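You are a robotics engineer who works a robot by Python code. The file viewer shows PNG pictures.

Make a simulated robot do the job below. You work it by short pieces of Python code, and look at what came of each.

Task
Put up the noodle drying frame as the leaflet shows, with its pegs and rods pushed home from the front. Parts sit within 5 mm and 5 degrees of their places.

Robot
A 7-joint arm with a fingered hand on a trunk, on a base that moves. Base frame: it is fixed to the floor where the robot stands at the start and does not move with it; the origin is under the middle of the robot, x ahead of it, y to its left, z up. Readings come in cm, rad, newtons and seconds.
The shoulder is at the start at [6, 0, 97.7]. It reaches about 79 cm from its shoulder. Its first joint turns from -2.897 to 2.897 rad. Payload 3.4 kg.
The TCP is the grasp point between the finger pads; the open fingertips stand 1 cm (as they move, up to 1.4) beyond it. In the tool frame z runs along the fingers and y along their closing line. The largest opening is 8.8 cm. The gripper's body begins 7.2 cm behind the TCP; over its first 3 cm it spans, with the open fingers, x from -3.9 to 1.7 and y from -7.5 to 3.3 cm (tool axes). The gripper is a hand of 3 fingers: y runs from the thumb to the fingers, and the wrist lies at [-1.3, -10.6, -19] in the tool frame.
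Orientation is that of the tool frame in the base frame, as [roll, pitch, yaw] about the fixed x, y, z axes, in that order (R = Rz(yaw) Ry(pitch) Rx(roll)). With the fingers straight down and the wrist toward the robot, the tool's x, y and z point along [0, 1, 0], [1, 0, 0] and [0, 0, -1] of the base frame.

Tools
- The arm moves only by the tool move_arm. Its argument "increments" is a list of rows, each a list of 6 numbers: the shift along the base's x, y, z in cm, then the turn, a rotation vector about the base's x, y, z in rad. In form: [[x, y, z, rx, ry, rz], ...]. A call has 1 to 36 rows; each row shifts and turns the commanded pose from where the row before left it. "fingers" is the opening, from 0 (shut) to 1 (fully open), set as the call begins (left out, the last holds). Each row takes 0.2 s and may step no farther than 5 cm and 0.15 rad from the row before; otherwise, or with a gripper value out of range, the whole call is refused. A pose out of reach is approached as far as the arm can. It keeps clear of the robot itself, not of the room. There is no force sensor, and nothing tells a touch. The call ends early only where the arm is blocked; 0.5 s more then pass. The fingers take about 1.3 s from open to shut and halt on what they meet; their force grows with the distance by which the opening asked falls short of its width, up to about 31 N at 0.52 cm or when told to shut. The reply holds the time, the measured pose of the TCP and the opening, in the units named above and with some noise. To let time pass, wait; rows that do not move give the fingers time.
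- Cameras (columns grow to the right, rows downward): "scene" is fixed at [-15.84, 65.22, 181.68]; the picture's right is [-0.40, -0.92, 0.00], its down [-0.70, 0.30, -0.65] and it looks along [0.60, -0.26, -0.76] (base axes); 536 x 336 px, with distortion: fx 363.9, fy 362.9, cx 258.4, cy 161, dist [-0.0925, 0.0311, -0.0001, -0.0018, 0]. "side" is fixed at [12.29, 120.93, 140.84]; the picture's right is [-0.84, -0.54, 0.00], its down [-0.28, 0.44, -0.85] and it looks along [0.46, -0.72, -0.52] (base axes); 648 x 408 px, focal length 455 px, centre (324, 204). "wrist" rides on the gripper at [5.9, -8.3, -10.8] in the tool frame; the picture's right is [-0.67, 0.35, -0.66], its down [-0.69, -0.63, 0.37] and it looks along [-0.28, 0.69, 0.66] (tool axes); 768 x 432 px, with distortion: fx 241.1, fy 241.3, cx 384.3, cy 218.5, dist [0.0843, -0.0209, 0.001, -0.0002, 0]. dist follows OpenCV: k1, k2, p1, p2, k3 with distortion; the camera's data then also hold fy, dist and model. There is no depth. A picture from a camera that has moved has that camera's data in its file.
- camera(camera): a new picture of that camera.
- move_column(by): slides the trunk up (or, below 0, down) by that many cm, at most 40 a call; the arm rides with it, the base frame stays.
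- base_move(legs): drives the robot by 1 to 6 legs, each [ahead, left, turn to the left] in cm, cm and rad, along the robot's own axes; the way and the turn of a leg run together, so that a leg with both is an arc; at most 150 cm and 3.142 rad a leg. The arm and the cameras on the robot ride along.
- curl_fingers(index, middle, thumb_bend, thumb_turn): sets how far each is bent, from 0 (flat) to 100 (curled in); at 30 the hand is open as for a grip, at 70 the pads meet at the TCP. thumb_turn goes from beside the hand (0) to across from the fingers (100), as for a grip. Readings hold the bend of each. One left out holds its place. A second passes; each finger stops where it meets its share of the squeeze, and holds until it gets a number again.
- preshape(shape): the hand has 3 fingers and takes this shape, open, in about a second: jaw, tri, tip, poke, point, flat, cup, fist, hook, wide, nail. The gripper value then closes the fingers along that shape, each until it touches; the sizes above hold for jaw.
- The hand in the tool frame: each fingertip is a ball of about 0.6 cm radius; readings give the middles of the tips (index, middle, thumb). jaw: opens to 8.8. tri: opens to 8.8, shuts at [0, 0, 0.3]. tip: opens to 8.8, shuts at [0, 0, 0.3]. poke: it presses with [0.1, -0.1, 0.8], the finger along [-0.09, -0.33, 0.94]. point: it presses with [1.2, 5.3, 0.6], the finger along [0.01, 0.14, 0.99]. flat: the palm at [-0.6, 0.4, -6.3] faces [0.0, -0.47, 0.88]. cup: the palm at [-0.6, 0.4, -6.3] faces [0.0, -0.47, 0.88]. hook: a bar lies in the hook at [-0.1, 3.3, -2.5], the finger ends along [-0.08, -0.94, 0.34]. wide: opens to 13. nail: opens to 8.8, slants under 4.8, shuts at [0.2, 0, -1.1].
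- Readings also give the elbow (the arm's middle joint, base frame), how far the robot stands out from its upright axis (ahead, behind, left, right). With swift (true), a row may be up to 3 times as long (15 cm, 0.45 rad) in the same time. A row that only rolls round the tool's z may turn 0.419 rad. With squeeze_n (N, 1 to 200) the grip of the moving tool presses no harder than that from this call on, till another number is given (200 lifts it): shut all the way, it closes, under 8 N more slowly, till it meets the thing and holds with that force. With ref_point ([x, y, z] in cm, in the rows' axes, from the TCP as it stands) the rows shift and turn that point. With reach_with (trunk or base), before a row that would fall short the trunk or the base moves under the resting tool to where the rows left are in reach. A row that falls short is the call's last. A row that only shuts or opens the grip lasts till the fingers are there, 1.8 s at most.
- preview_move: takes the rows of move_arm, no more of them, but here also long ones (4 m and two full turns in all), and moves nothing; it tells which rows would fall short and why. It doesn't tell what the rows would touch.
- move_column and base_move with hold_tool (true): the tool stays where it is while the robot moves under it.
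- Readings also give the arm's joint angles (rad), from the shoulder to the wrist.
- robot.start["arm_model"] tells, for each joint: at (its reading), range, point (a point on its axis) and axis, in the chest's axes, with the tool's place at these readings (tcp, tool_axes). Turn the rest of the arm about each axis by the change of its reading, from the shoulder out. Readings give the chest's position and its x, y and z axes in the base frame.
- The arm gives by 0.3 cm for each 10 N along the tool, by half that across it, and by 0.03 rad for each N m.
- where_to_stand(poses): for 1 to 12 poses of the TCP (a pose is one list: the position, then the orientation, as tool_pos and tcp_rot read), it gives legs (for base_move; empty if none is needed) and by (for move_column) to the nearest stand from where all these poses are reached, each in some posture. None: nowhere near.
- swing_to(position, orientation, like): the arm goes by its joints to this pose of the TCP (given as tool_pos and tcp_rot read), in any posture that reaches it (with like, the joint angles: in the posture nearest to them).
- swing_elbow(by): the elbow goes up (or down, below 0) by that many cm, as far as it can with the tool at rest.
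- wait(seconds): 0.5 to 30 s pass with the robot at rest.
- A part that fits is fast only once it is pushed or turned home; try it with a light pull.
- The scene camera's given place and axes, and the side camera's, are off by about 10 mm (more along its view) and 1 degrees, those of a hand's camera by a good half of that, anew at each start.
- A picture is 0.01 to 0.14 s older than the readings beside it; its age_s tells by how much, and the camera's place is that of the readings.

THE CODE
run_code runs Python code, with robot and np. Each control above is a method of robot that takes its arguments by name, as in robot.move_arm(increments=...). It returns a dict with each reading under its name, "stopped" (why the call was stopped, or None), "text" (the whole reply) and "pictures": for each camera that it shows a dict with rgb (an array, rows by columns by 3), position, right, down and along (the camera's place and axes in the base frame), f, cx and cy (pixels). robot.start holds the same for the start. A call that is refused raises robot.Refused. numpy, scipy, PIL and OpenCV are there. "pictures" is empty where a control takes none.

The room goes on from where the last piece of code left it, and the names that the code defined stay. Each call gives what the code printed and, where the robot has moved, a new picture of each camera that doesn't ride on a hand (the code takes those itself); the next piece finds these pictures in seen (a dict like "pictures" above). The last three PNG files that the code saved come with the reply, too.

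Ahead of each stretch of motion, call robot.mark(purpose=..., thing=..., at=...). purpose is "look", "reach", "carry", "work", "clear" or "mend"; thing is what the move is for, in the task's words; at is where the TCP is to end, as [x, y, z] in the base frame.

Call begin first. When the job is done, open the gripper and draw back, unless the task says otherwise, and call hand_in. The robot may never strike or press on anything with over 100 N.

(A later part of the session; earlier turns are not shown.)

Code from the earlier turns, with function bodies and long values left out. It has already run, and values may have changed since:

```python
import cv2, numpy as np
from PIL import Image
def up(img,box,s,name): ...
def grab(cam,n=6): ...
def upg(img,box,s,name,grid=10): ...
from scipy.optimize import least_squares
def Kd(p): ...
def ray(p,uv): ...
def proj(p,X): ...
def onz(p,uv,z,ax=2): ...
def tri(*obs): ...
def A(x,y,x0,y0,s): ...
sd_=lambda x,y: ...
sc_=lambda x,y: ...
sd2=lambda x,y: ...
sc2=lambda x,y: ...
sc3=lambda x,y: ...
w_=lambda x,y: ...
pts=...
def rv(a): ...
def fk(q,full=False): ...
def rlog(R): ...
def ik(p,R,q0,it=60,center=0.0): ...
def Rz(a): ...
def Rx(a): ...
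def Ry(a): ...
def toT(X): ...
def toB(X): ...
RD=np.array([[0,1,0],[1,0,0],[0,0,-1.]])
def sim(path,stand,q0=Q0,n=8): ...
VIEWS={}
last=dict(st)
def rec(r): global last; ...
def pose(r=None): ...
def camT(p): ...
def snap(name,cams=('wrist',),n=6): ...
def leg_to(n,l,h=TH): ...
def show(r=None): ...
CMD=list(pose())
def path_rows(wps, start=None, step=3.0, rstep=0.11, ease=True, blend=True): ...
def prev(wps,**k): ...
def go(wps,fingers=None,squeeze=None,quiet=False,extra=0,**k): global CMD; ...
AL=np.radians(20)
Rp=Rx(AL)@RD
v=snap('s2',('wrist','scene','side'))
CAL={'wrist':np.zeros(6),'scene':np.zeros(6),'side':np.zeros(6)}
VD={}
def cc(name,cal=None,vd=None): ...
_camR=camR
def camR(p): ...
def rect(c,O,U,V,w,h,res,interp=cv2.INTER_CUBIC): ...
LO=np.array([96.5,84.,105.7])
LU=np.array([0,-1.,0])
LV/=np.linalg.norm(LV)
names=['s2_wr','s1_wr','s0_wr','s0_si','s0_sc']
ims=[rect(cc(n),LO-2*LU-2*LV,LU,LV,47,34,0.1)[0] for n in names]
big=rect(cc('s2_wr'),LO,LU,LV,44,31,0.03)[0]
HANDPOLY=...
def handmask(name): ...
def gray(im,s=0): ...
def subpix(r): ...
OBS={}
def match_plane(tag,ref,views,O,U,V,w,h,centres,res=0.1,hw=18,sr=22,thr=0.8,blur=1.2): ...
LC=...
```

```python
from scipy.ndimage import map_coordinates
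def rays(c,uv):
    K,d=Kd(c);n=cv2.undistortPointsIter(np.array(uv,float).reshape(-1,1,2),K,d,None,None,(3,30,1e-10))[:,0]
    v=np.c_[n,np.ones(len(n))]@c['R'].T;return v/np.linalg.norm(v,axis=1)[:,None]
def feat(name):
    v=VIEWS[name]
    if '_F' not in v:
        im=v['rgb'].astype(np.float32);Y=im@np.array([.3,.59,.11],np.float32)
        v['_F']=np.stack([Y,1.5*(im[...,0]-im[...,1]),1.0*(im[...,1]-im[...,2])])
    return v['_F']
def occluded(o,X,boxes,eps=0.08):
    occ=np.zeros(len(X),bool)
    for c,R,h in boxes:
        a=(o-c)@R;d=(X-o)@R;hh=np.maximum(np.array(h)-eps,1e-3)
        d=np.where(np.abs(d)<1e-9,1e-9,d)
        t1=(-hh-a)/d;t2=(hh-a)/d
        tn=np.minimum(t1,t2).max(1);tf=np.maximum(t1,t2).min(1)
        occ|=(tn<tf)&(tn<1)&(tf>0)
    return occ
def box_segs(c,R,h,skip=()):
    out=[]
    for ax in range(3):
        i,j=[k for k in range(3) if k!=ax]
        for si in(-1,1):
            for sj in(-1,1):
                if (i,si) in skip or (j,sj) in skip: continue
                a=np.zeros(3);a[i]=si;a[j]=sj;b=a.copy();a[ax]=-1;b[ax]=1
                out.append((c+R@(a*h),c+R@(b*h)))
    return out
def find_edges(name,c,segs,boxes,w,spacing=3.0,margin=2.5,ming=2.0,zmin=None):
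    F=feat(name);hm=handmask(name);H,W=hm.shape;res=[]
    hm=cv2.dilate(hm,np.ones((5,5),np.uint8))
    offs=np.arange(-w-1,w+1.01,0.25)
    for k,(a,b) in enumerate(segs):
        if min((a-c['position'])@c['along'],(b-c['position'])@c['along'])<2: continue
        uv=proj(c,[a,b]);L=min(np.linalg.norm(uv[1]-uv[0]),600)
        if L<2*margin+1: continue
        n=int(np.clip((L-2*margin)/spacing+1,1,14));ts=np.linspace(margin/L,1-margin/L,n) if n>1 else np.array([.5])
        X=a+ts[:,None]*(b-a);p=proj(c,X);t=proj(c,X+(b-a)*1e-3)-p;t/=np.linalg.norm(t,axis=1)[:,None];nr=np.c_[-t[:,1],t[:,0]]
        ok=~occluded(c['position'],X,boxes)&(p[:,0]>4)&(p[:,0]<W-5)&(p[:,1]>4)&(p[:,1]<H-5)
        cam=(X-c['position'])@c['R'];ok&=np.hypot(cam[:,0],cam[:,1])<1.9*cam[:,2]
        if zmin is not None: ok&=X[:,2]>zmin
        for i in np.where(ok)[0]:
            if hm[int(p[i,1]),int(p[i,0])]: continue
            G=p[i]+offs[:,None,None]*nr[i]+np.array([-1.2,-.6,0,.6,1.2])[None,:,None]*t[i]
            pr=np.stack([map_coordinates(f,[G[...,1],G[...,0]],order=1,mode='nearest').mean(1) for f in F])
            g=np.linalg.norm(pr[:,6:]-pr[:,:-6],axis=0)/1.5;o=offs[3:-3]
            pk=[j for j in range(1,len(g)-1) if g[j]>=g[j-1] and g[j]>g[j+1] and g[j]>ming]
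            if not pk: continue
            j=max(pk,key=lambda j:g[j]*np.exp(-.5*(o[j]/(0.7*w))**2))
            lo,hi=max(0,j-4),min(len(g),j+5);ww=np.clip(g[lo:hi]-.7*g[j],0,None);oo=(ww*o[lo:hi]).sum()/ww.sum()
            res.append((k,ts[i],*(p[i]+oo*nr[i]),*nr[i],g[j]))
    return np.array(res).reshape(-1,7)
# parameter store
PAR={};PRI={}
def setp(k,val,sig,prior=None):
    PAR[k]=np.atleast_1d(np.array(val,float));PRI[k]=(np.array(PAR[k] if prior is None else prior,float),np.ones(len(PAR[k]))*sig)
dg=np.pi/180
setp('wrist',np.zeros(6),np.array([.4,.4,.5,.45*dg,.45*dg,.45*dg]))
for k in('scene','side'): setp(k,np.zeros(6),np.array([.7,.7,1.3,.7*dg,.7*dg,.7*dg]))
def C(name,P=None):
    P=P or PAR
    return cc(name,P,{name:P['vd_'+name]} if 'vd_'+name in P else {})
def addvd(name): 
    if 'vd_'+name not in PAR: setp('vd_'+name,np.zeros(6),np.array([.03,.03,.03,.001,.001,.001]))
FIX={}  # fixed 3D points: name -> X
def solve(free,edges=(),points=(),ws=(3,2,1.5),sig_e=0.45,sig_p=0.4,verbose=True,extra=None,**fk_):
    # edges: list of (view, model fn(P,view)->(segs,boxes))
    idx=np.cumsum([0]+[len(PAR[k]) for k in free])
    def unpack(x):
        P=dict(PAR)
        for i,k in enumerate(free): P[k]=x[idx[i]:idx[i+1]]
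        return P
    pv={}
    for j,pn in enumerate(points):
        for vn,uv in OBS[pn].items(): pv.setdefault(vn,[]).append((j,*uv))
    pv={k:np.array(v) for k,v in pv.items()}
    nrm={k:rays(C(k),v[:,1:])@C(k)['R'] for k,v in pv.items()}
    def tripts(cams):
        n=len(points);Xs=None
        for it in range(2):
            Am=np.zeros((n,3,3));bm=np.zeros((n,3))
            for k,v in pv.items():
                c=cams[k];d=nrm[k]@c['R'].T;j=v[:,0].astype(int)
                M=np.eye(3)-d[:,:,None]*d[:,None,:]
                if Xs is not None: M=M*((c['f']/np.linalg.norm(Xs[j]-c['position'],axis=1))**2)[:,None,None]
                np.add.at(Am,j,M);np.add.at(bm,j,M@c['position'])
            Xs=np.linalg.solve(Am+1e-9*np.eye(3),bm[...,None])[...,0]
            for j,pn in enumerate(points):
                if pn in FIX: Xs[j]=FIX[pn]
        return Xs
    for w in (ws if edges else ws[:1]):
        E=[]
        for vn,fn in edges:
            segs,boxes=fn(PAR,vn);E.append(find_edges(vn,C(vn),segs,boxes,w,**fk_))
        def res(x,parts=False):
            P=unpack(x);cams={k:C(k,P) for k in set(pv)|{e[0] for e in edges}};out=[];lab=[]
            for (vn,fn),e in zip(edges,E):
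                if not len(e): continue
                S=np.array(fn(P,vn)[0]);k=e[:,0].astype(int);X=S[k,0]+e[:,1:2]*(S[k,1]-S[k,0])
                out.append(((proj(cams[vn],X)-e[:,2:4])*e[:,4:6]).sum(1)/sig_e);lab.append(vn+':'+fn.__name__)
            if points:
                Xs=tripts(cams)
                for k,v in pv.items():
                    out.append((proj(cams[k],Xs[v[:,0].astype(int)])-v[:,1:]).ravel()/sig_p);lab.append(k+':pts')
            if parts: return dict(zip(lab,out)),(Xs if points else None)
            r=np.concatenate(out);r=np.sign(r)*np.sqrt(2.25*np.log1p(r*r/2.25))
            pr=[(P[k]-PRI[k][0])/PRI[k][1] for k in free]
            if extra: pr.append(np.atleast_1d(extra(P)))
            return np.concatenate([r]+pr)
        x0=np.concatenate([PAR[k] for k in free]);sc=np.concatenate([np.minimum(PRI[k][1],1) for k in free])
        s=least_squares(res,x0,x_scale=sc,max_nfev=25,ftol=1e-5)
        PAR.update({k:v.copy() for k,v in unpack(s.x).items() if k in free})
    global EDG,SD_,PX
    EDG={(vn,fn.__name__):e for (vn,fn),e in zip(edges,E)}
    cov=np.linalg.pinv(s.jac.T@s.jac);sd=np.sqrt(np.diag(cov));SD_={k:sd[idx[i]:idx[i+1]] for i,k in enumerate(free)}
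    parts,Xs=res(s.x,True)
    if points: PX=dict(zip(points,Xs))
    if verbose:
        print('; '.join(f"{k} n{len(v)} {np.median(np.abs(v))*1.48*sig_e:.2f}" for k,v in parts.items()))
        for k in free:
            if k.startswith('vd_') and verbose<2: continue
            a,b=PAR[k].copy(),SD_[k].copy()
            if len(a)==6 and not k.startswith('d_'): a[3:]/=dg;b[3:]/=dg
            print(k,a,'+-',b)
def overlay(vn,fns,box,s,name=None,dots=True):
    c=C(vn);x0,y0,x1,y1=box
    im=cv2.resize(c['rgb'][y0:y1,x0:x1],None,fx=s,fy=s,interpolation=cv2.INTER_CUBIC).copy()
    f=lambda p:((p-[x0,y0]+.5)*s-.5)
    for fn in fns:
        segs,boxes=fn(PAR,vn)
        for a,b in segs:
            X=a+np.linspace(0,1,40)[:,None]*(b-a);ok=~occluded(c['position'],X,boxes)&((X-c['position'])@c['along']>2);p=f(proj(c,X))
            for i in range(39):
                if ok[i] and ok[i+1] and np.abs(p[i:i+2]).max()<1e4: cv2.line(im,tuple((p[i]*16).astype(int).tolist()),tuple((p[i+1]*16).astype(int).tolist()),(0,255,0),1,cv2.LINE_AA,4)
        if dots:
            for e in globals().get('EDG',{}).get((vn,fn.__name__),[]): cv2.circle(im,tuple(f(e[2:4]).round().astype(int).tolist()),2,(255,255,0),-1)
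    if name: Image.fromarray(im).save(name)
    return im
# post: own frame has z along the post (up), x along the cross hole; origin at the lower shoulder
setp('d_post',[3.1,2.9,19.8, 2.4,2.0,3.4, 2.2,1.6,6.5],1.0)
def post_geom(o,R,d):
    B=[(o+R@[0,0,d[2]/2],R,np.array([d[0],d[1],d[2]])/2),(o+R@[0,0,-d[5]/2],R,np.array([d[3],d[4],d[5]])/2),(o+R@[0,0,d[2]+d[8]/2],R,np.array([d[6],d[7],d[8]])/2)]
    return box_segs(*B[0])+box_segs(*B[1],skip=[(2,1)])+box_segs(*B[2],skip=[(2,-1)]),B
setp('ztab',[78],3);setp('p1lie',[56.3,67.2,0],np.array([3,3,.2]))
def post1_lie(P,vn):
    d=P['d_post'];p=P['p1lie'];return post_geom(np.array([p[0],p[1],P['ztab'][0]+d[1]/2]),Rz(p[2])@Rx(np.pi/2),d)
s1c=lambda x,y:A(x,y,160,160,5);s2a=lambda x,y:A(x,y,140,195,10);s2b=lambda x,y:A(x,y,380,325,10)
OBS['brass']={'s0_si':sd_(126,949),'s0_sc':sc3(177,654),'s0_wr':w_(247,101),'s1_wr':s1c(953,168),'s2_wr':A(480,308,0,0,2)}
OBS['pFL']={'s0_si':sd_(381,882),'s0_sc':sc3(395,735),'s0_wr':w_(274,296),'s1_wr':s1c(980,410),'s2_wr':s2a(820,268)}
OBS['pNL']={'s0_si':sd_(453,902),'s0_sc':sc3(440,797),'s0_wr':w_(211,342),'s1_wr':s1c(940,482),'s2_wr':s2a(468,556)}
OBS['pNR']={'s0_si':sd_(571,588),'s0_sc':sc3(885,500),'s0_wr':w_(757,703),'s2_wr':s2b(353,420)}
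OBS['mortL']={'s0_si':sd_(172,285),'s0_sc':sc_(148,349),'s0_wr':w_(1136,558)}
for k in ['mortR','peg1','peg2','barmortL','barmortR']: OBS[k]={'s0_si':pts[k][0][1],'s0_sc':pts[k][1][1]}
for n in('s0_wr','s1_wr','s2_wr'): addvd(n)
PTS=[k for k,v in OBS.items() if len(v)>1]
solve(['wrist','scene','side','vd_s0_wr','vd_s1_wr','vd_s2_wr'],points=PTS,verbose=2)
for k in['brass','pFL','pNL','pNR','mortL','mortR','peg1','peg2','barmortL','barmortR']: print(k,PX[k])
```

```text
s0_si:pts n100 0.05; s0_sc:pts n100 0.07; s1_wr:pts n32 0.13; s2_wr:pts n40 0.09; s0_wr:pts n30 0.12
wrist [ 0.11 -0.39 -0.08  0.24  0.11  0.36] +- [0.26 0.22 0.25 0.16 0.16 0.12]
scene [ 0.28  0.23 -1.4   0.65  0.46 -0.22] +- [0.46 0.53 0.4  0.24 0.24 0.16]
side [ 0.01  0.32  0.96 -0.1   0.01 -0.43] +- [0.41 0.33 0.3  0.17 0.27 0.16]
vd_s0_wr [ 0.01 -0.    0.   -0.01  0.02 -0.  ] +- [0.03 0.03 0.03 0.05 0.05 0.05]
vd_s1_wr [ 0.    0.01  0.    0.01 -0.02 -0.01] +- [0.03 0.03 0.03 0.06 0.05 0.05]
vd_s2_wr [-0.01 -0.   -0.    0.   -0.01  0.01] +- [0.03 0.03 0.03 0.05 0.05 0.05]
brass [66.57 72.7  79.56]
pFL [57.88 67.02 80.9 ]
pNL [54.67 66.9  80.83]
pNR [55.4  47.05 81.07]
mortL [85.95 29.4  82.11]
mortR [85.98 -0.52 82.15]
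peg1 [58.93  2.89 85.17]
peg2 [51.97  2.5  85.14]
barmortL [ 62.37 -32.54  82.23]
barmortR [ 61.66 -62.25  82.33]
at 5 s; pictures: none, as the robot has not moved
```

```python
PAR['p1lie']=np.array([56.27,67.0,np.radians(2.0)]);PAR['d_post'][:3]=[3.2,2.9,20]
# base: n,l,yaw ; dims: width, length, height, mortise half spacing, mortise n size, l size
setp('base',[86,14.45,0],np.array([3,3,.1]));setp('d_base',[7.6,38,4.1,15,2.6,2.2],1.0)
def rect_segs(c,R,a,b):
    q=[c+R@[sx*a/2,sy*b/2,0] for sx,sy in((-1,-1),(1,-1),(1,1),(-1,1))];return [(q[i],q[(i+1)%4]) for i in range(4)]
def base_m(P,vn):
    p=P['base'];d=P['d_base'];R=Rz(p[2]);z=P['ztab'][0];B=(np.array([p[0],p[1],z+d[2]/2]),R,d[:3]/2)
    top=np.array([p[0],p[1],z+d[2]])
    return box_segs(*B)+rect_segs(top+R@[0,d[3],0],R,d[4],d[5])+rect_segs(top-R@[0,d[3],0],R,d[4],d[5]),[B]
ED=[(v,post1_lie) for v in('s0_wr','s1_wr','s2_wr','s0_si','s0_sc')]+[(v,base_m) for v in('s0_wr','s0_si','s0_sc')]
solve(['ztab','p1lie','d_post','base','d_base'],edges=ED,ws=(5,3,2))
solve(['wrist','scene','side','vd_s0_wr','vd_s1_wr','vd_s2_wr','ztab','p1lie','d_post','base','d_base'],edges=ED,points=PTS,ws=(2,1.5))
overlay('s2_wr',[post1_lie],(140,195,490,405),4,'a.png')
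overlay('s0_si',[post1_lie,base_m],(230,135,380,390),5,'b.png')
overlay('s0_wr',[post1_lie,base_m],(140,45,470,210),4,'c.png');
```

```text
s0_wr:post1_lie n130 0.19; s1_wr:post1_lie n55 0.71; s2_wr:post1_lie n165 0.22; s0_si:post1_lie n100 0.29; s0_sc:post1_lie n76 0.42; s0_wr:base_m n35 0.23; s0_si:base_m n85 0.17; s0_sc:base_m n57 0.20
ztab [77.94] +- [0.02]
p1lie [56.25 66.96  0.04] +- [0.01 0.01 0.  ]
d_post [ 3.34  3.01 19.85  2.82  1.92  3.21  2.19  1.71  6.17] +- [0.01 0.02 0.02 0.01 0.02 0.01 0.01 0.03 0.02]
base [86.01 14.2   0.  ] +- [0.03 0.05 0.  ]
d_base [ 7.98 38.    4.03 15.04  2.62  1.95] +- [0.04 0.1  0.03 0.08 0.35 0.16]
s0_wr:post1_lie n130 0.17; s1_wr:post1_lie n54 0.15; s2_wr:post1_lie n163 0.16; s0_si:post1_lie n104 0.23; s0_sc:post1_lie n76 0.16; s0_wr:base_m n37 0.16; s0_si:base_m n83 0.15; s0_sc:base_m n56 0.12; s0_si:pts n100 0.04; s0_sc:pts n100 0.06; s1_wr:pts n32 0.11; s2_wr:pts n40 0.08; s0_wr:pts n30 0.08
wrist [ 0.25 -0.54 -0.31 -0.11  0.06  0.47] +- [0.23 0.19 0.18 0.11 0.08 0.09]
scene [ 0.36  0.61 -1.31  0.79  0.51 -0.09] +- [0.35 0.42 0.27 0.16 0.17 0.12]
side [ 0.02  0.19  1.26 -0.15  0.12 -0.32] +- [0.27 0.24 0.18 0.08 0.13 0.1 ]
ztab [78.08] +- [0.16]
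p1lie [56.17 66.92  0.04] +- [0.27 0.16 0.  ]
d_post [ 3.34  3.06 19.91  2.81  1.95  3.21  2.19  1.74  6.2 ] +- [0.01 0.03 0.05 0.01 0.02 0.01 0.02 0.03 0.03]
base [85.71 14.12  0.  ] +- [0.34 0.28 0.  ]
d_base [ 7.98 37.92  3.96 14.99  2.61  1.94] +- [0.04 0.16 0.04 0.1  0.34 0.16]
at 5 s; pictures: a.png, b.png, c.png
```

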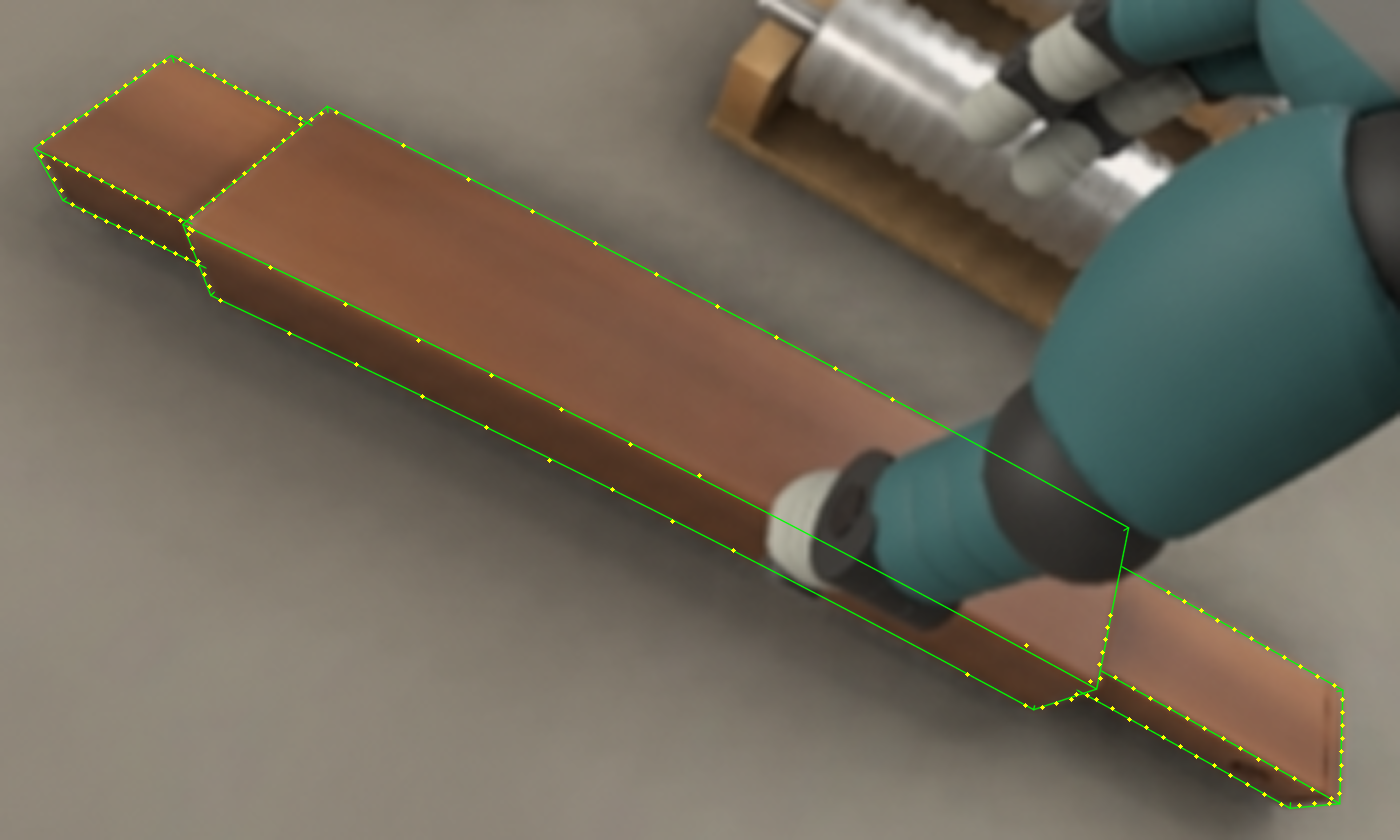

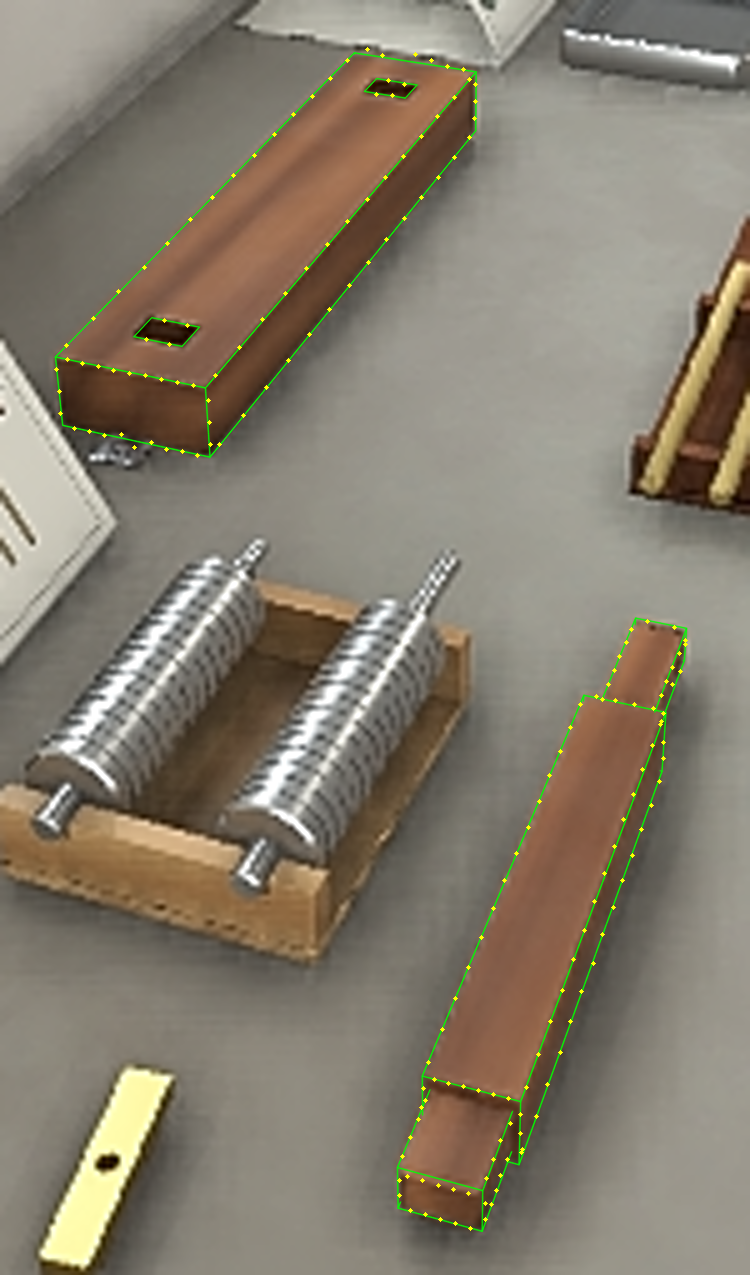

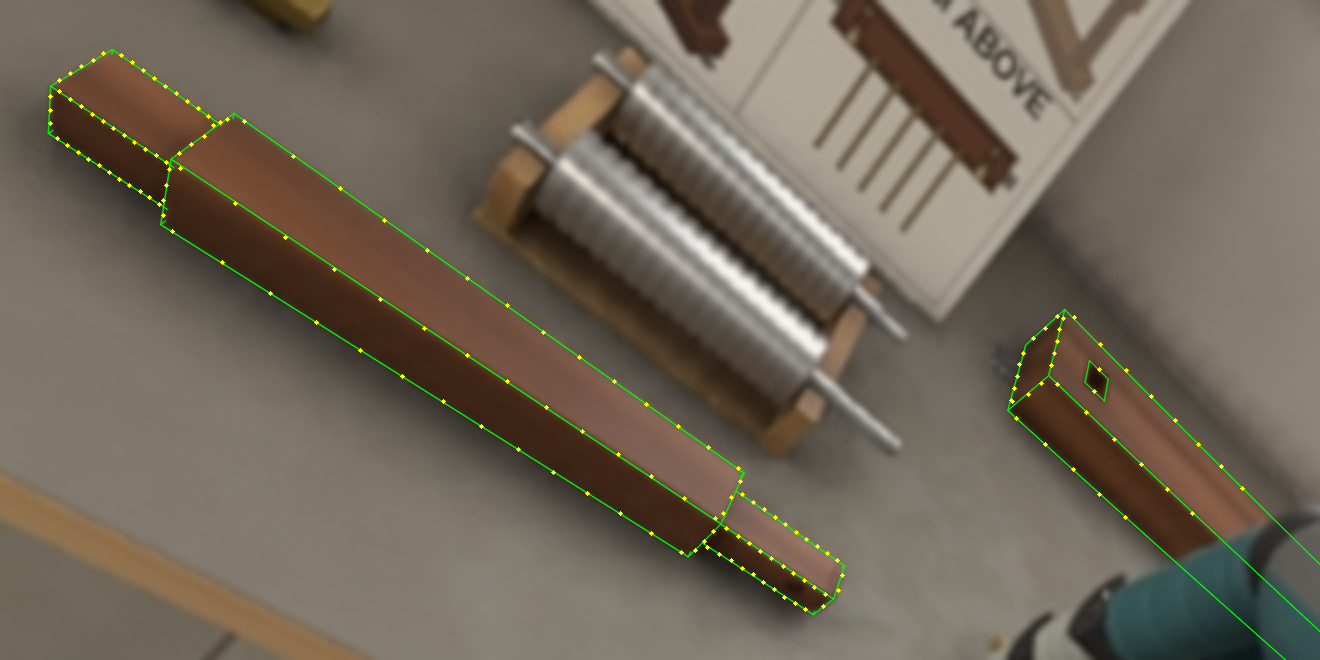

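```python
def tipsW(vn):
    v=VIEWS[vn];p,R=v['tool'];return p+np.array(v['read']['fingertips'])@R.T
def tipov(vn,box,s):
    im=overlay(vn,[],box,s);c=C(vn)
    for X in tipsW(vn):
        p=(proj(c,X)[0]-box[:2]+.5)*s-.5
        d=X-c['position'];d/=np.linalg.norm(d);u=np.cross(d,[0,0,1]);u/=np.linalg.norm(u);w=np.cross(d,u);a=np.linspace(0,6.3,40)[:,None]
        q=(proj(c,X+0.6*(np.cos(a)*u+np.sin(a)*w))-box[:2]+.5)*s-.5
        cv2.polylines(im,[q.round().astype(np.int32)],True,(255,0,0),1,cv2.LINE_AA)
    return im
Image.fromarray(np.hstack([tipov('s2_wr',(310,195,430,385),5),tipov('s1_wr',(310,195,430,385),5)])).save('a.png')
Image.fromarray(np.vstack([tipov('s2_si',(310,235,390,290),10),tipov('s1_si',(370,270,490,325),10)[:,:800],tipov('s0_si',(465,175,545,225),10)])).save('b.png')
```

```text
at 5 s; pictures: a.png, b.png
```

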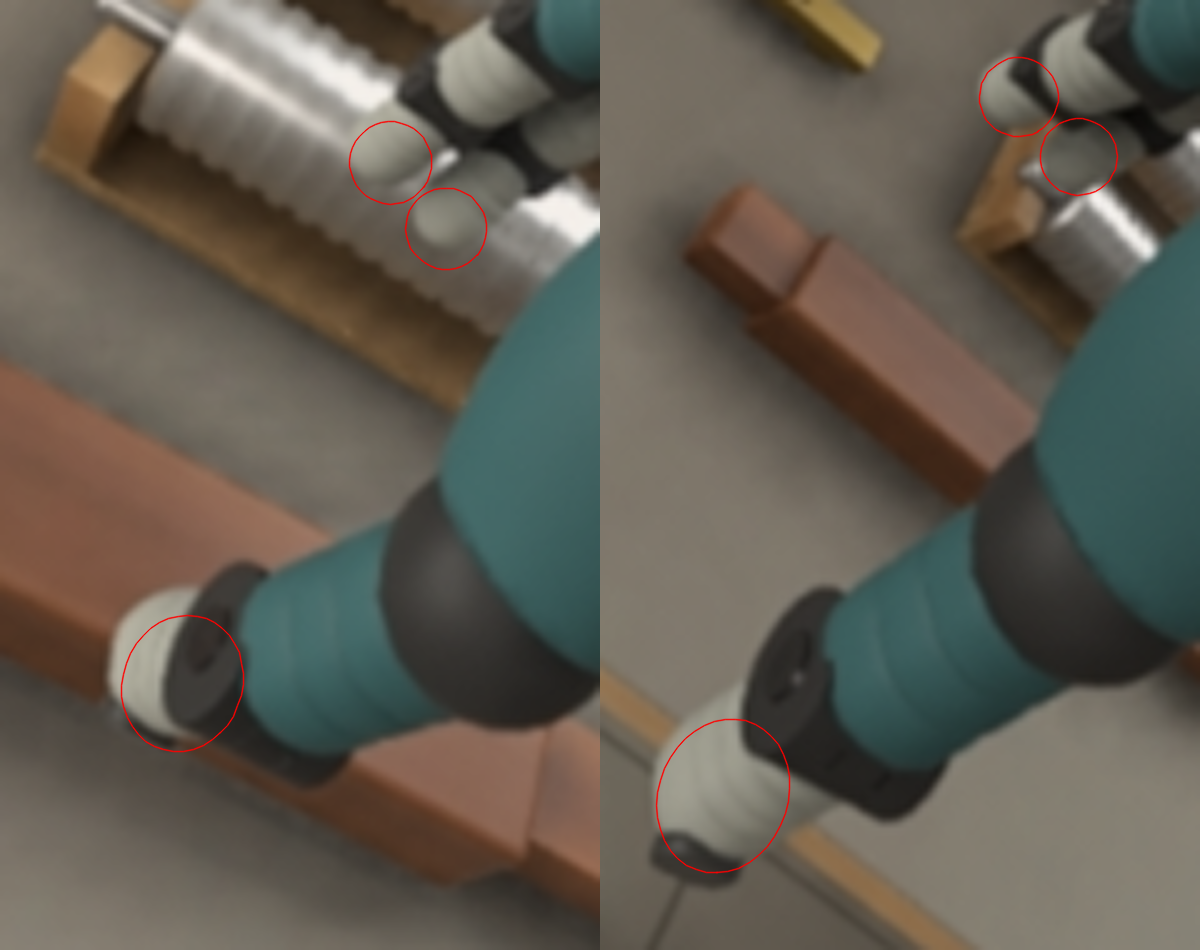

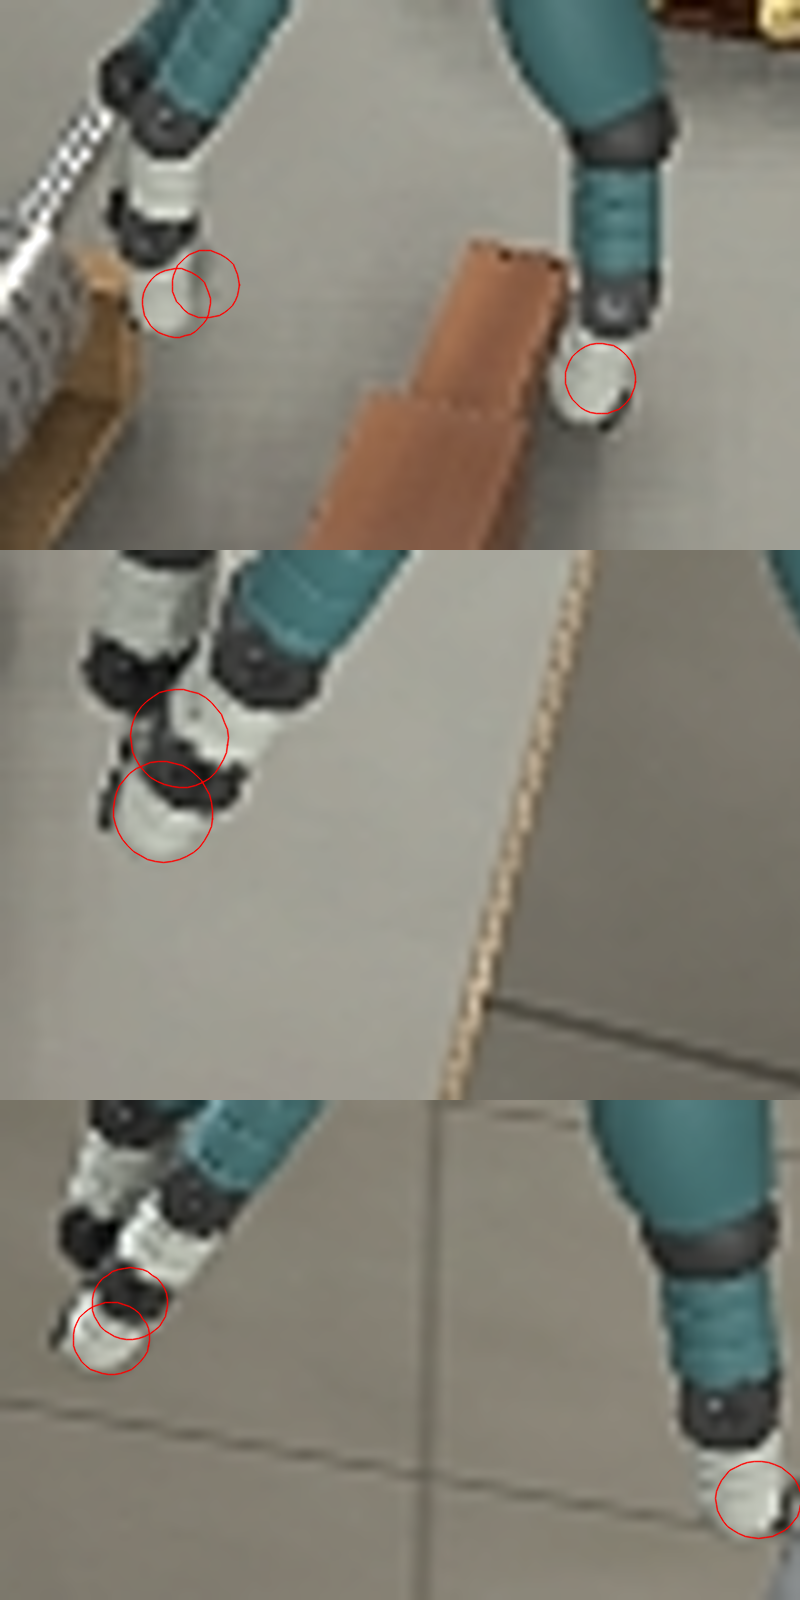

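```python
def sync():
    global CMD
    CMD=list(pose())
p=PAR['p1lie'];print(p*[1,1,1/dg])
Rpost=Rz(p[2])@Rx(np.pi/2);opost=np.array([p[0],p[1],PAR['ztab'][0]+PAR['d_post'][1]/2])
Rg=Rz(p[2])@Rx(AL)@RD
pg=opost+Rpost@[0,0,10.3]-Rg@[0,0,0.3]+[0,0,0.0];print(pg)
sync()
go([(pg-Rg@[0,0,4],Rg),(pg,Rg)],step=2.2)
snap('s3',('wrist','side'))
Image.fromarray(overlay('s3_wr',[post1_lie],(0,0,768,432),2)).save('a.png')
tipsW('s3_wr')
print(tipsW('s3_wr'))
```

```text
[56.17 66.92  2.12]
[56.55 56.53 79.89]
stopped None t 6.9 T pos [56.44 56.77 79.77] rv vs RD [19.89 -0.05  2.43] grip 6.65 q [-1.649, 0.562, -0.787, 2.089, -0.925, 0.01, 2.079] base [19.89 19.96] 0.236 chest z 97.72
   meas-cmd [-0.12  0.24 -0.12] [-0.1  -0.47  0.25]
[[60.23 57.52 79.61]
 [60.17 56.28 79.13]
 [52.25 56.65 79.44]]
at 7 s; pictures: scene, side, a.png
```

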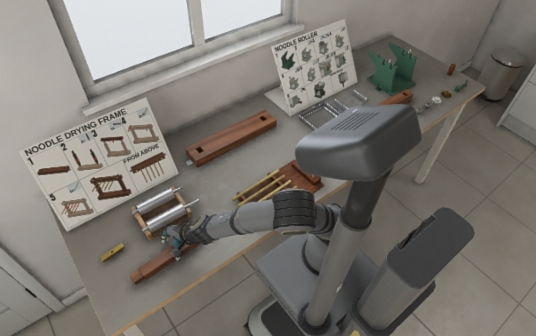

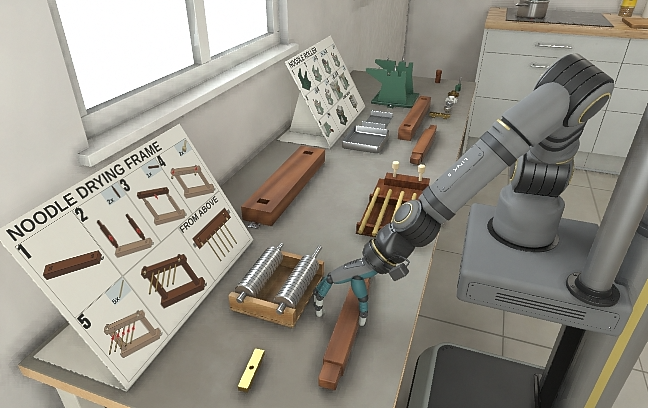

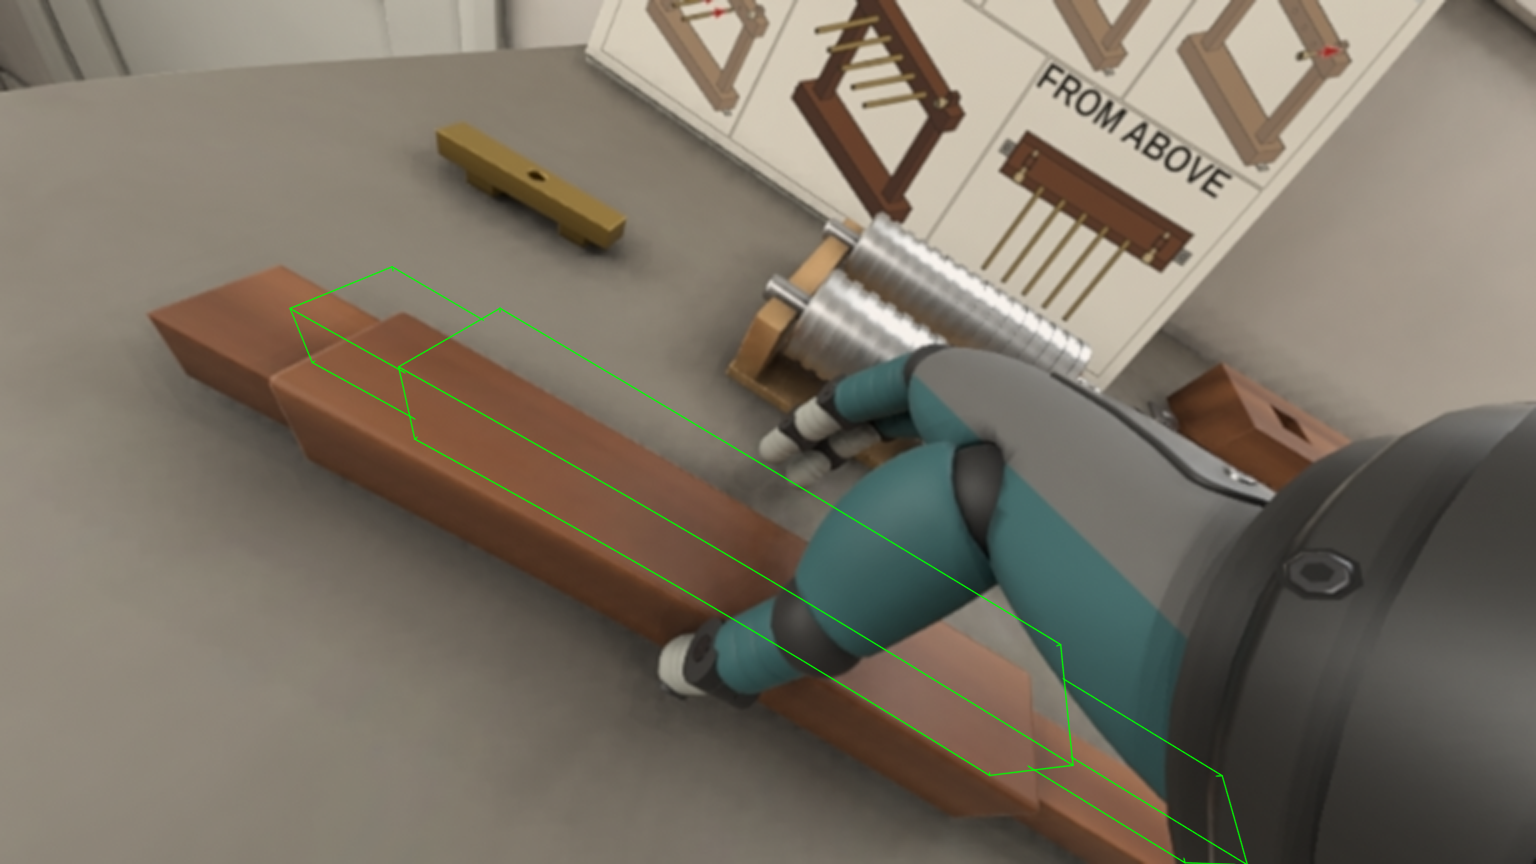

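```python
print(last['text'])
setp('p1lie2',[54.6,68.2,np.radians(1)],np.array([3,3,.2]))
def post1_lie2(P,vn):
    d=P['d_post'];p=P['p1lie2'];return post_geom(np.array([p[0],p[1],P['ztab'][0]+d[1]/2]),Rz(p[2])@Rx(np.pi/2),d)
c=C('s3_wr');zt=PAR['ztab'][0]+3.06
a=onz(c,A(403,311,0,0,2),zt);b=onz(c,A(270,378,0,0,2),zt);e=onz(c,A(1038,808,0,0,2),zt);print(a,b,e,np.linalg.norm(a-b),np.linalg.norm(e-b))
PAR['p1lie2']=np.array([*((a+b)/2)[:2],np.arctan2(e[0]-b[0],b[1]-e[1])])
solve(['p1lie2'],edges=[('s3_wr',post1_lie2),('s3_si',post1_lie2)],ws=(6,3,2))
overlay('s3_wr',[post1_lie2],(0,0,768,432),2,'a.png')
overlay('s3_si',[post1_lie2],(290,230,430,400),7,'b.png');
```

```text
time_s: 6.9
tool_pos: [42.22, 68.01, 79.77]
tcp_rot: [3.133, -0.347, 1.842]
grip_width: 6.65
shape: jaw
bend: [41.0, 41.0, 39.0, 99.0]
fingertips: [[0.49, 3.82, 0.38], [-0.83, 3.7, 0.41], [-0.05, -4.19, 0.3]]
joint angles: [-1.649, 0.562, -0.787, 2.089, -0.925, 0.01, 2.079]
elbow: [18.12, 41.45, 118.19]
joints allow a turn about the tool's z of: [2.618, -5.411]
trunk travel left (down, up): [-45.0, 14.0]
robot x, y, heading: [14.89, 23.92, 0.236]
stands out: [43.1, 27.7, 38.8, 28.0]
chest position: [14.6, 24.24, 97.72]
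chest axes: [[0.9729, 0.2312, 0.001], [-0.2312, 0.9729, -0.0011], [-0.0012, 0.0009, 1.0]]
[55.96 68.23 81.14] [52.7  68.05 81.14] [53.74 48.07 81.14] 3.262263360057537 20.009900248871414
s3_wr:post1_lie2 n163 0.48; s3_si:post1_lie2 n102 0.41
p1lie2 [54.3  68.14  0.05] +- [0.   0.01 0.  ]
at 7 s; pictures: a.png, b.png
```

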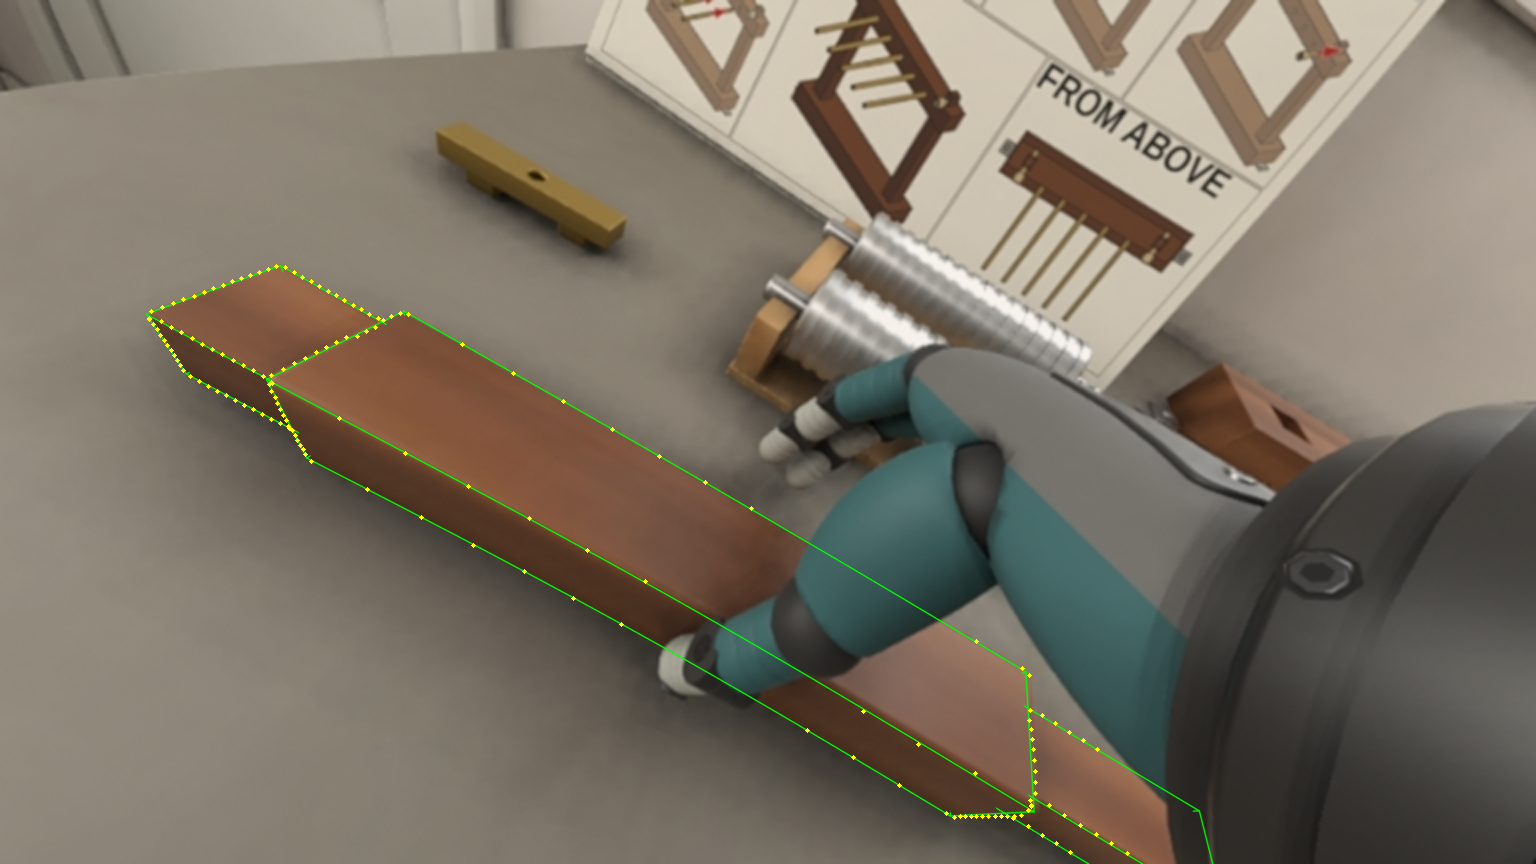

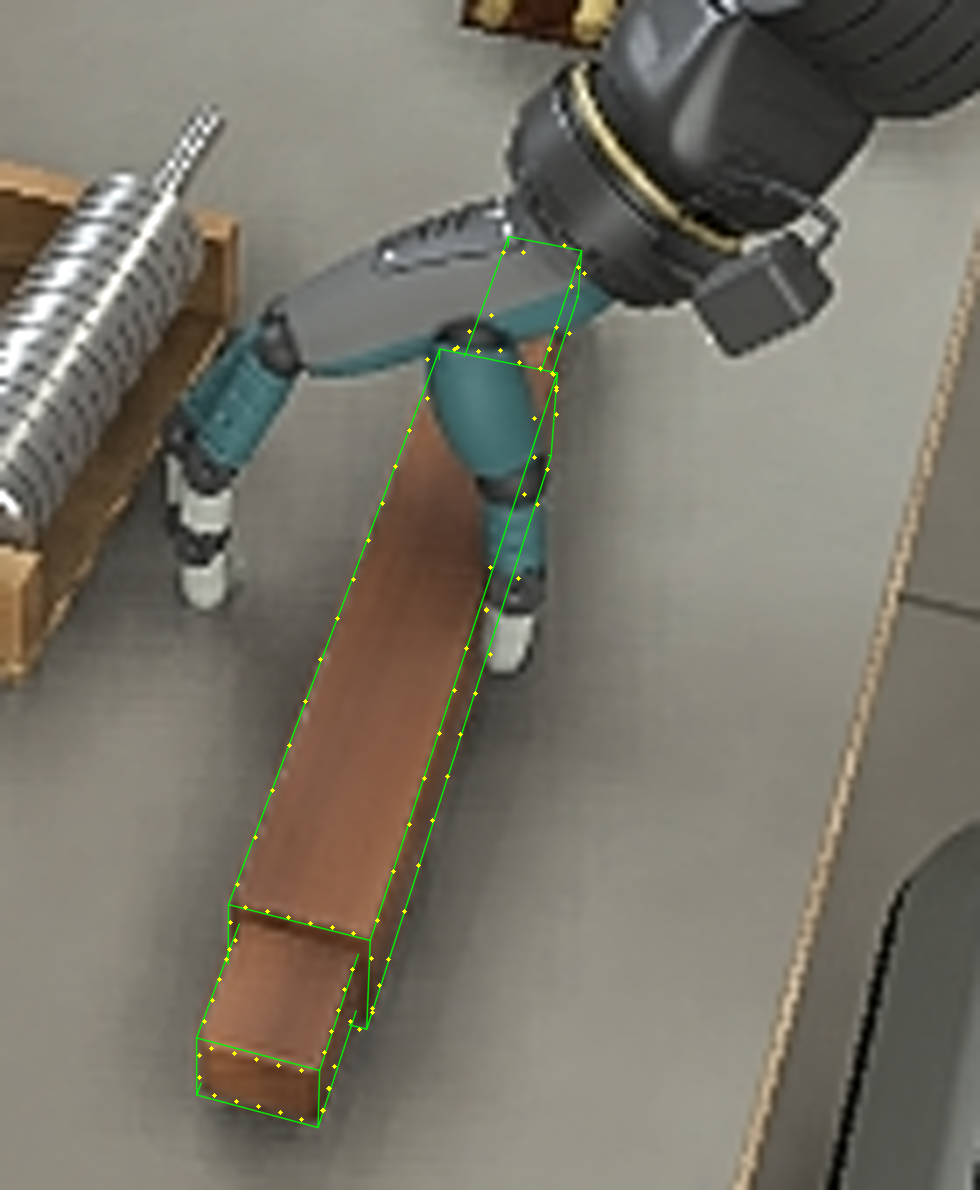

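```python
p=PAR['p1lie2'];print(p*[1,1,1/dg])
Rpost=Rz(p[2])@Rx(np.pi/2);opost=np.array([p[0],p[1],PAR['ztab'][0]+PAR['d_post'][1]/2])
Rg=Rz(p[2])@Rx(AL)@RD
pg=opost+Rpost@[0,0,10.5]-Rg@[0,0,0.3]+[0,0,0.05];print(pg)
robot.mark(purpose='mend',thing='left post',at=toB(pg).tolist())
sync()
go([(pg,Rg)],step=0.6)
print(last['fingertips'],last['bend'])
snap('s4',('wrist','side'))
setp('p1lie3',PAR['p1lie2'],np.array([3,3,.2]))
def post1_lie3(P,vn):
    d=P['d_post'];p=P['p1lie3'];return post_geom(np.array([p[0],p[1],P['ztab'][0]+d[1]/2]),Rz(p[2])@Rx(np.pi/2),d)
Image.fromarray(overlay('s4_wr',[post1_lie3],(0,0,768,432),2)).save('a.png')
```

```text
[54.3  68.14  2.8 ]
[54.82 57.55 79.94]
stopped None t 9.0 T pos [55.01 57.3  79.98] rv vs RD [20.05  0.21  2.31] grip 6.46 q [-1.707, 0.546, -0.801, 2.107, -0.904, 0.037, 2.087] base [19.89 19.97] 0.236 chest z 97.71
   meas-cmd [ 0.19 -0.25  0.04] [ 0.06 -0.19 -0.51]
[[0.49, 3.82, 0.38], [-0.83, 3.7, 0.41], [0.01, -3.82, 0.32]] [41.0, 41.0, 41.0, 99.0]
at 9 s; pictures: scene, side, a.png
```

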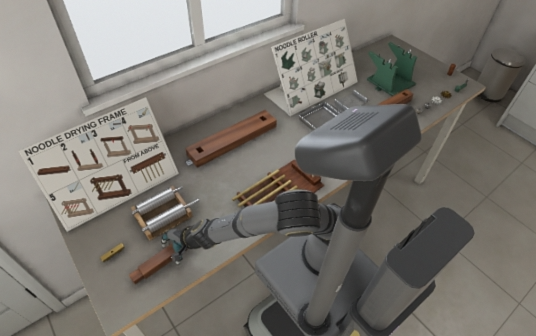

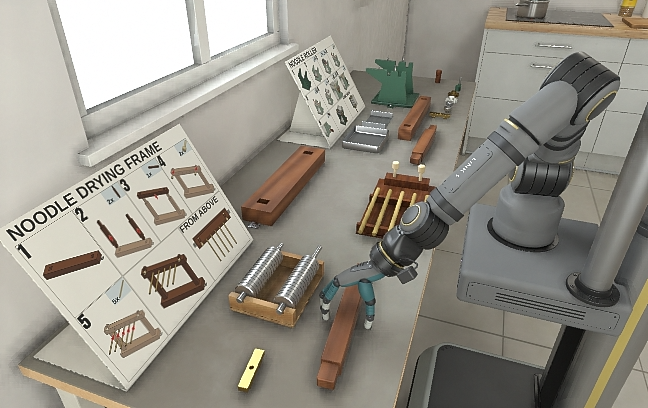

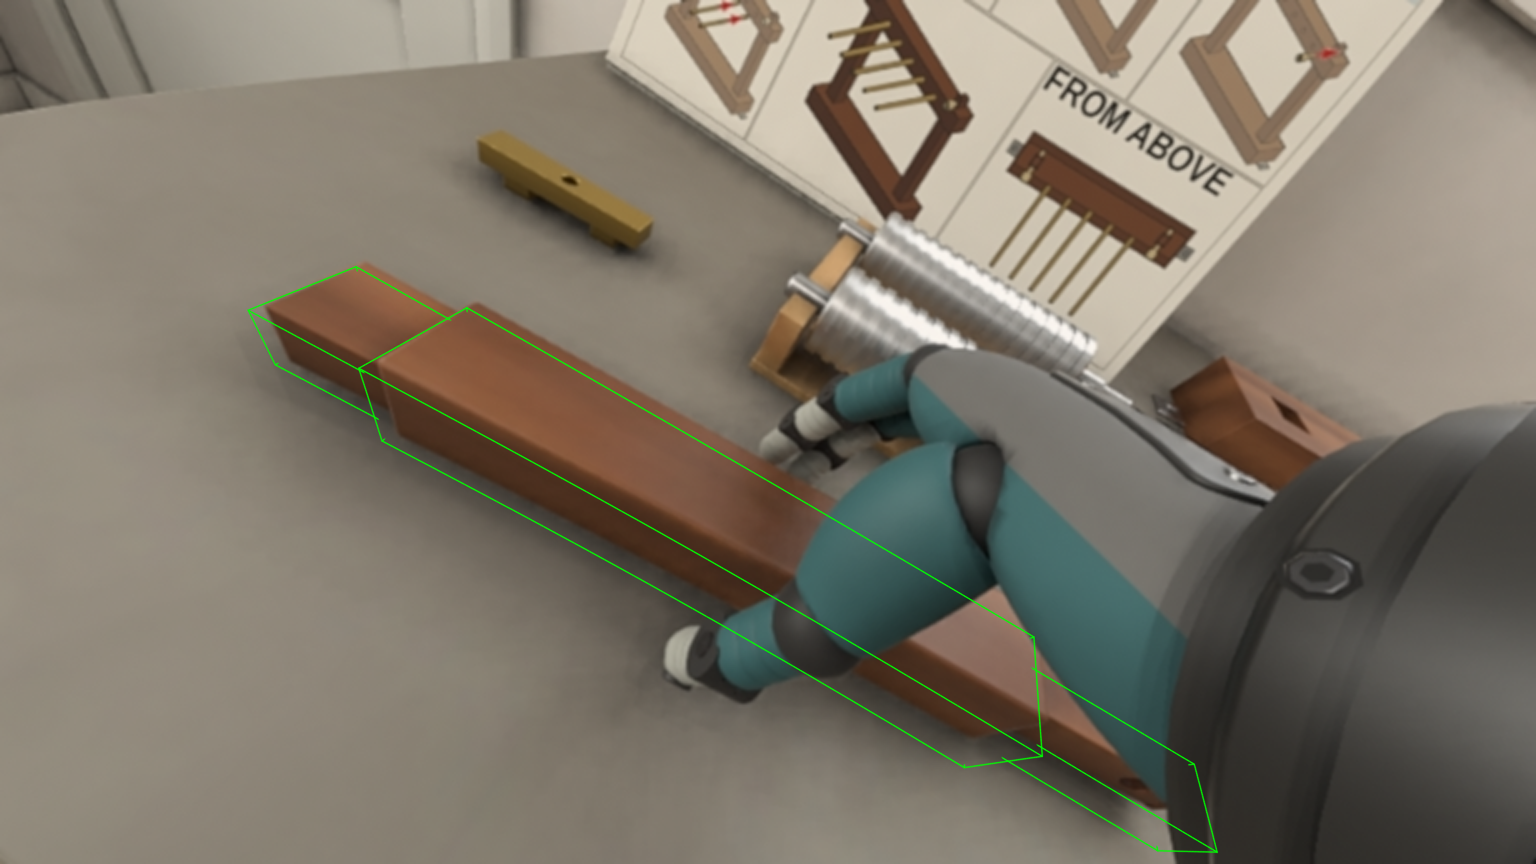

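```python
PAR['p1lie3']=np.array([54.65,68.1,np.radians(4.6)])
solve(['p1lie3'],edges=[('s4_wr',post1_lie3),('s4_si',post1_lie3)],ws=(8,4,2))
p=PAR['p1lie3'];print(p*[1,1,1/dg])
Rpost=Rz(p[2])@Rx(np.pi/2);opost=np.array([p[0],p[1],PAR['ztab'][0]+PAR['d_post'][1]/2])
print('post mid',opost+Rpost@[0,0,10.5],'tcp',pose()[0])
overlay('s4_wr',[post1_lie3],(0,0,768,432),2,'a.png');
```

```text
s4_wr:post1_lie3 n142 0.38; s4_si:post1_lie3 n97 0.57
p1lie3 [54.69 68.14  0.08] +- [0. 0. 0.]
[54.69 68.14  4.34]
post mid [55.49 57.67 79.61] tcp [55.01 57.3  79.98]
at 9 s; pictures: a.png
```

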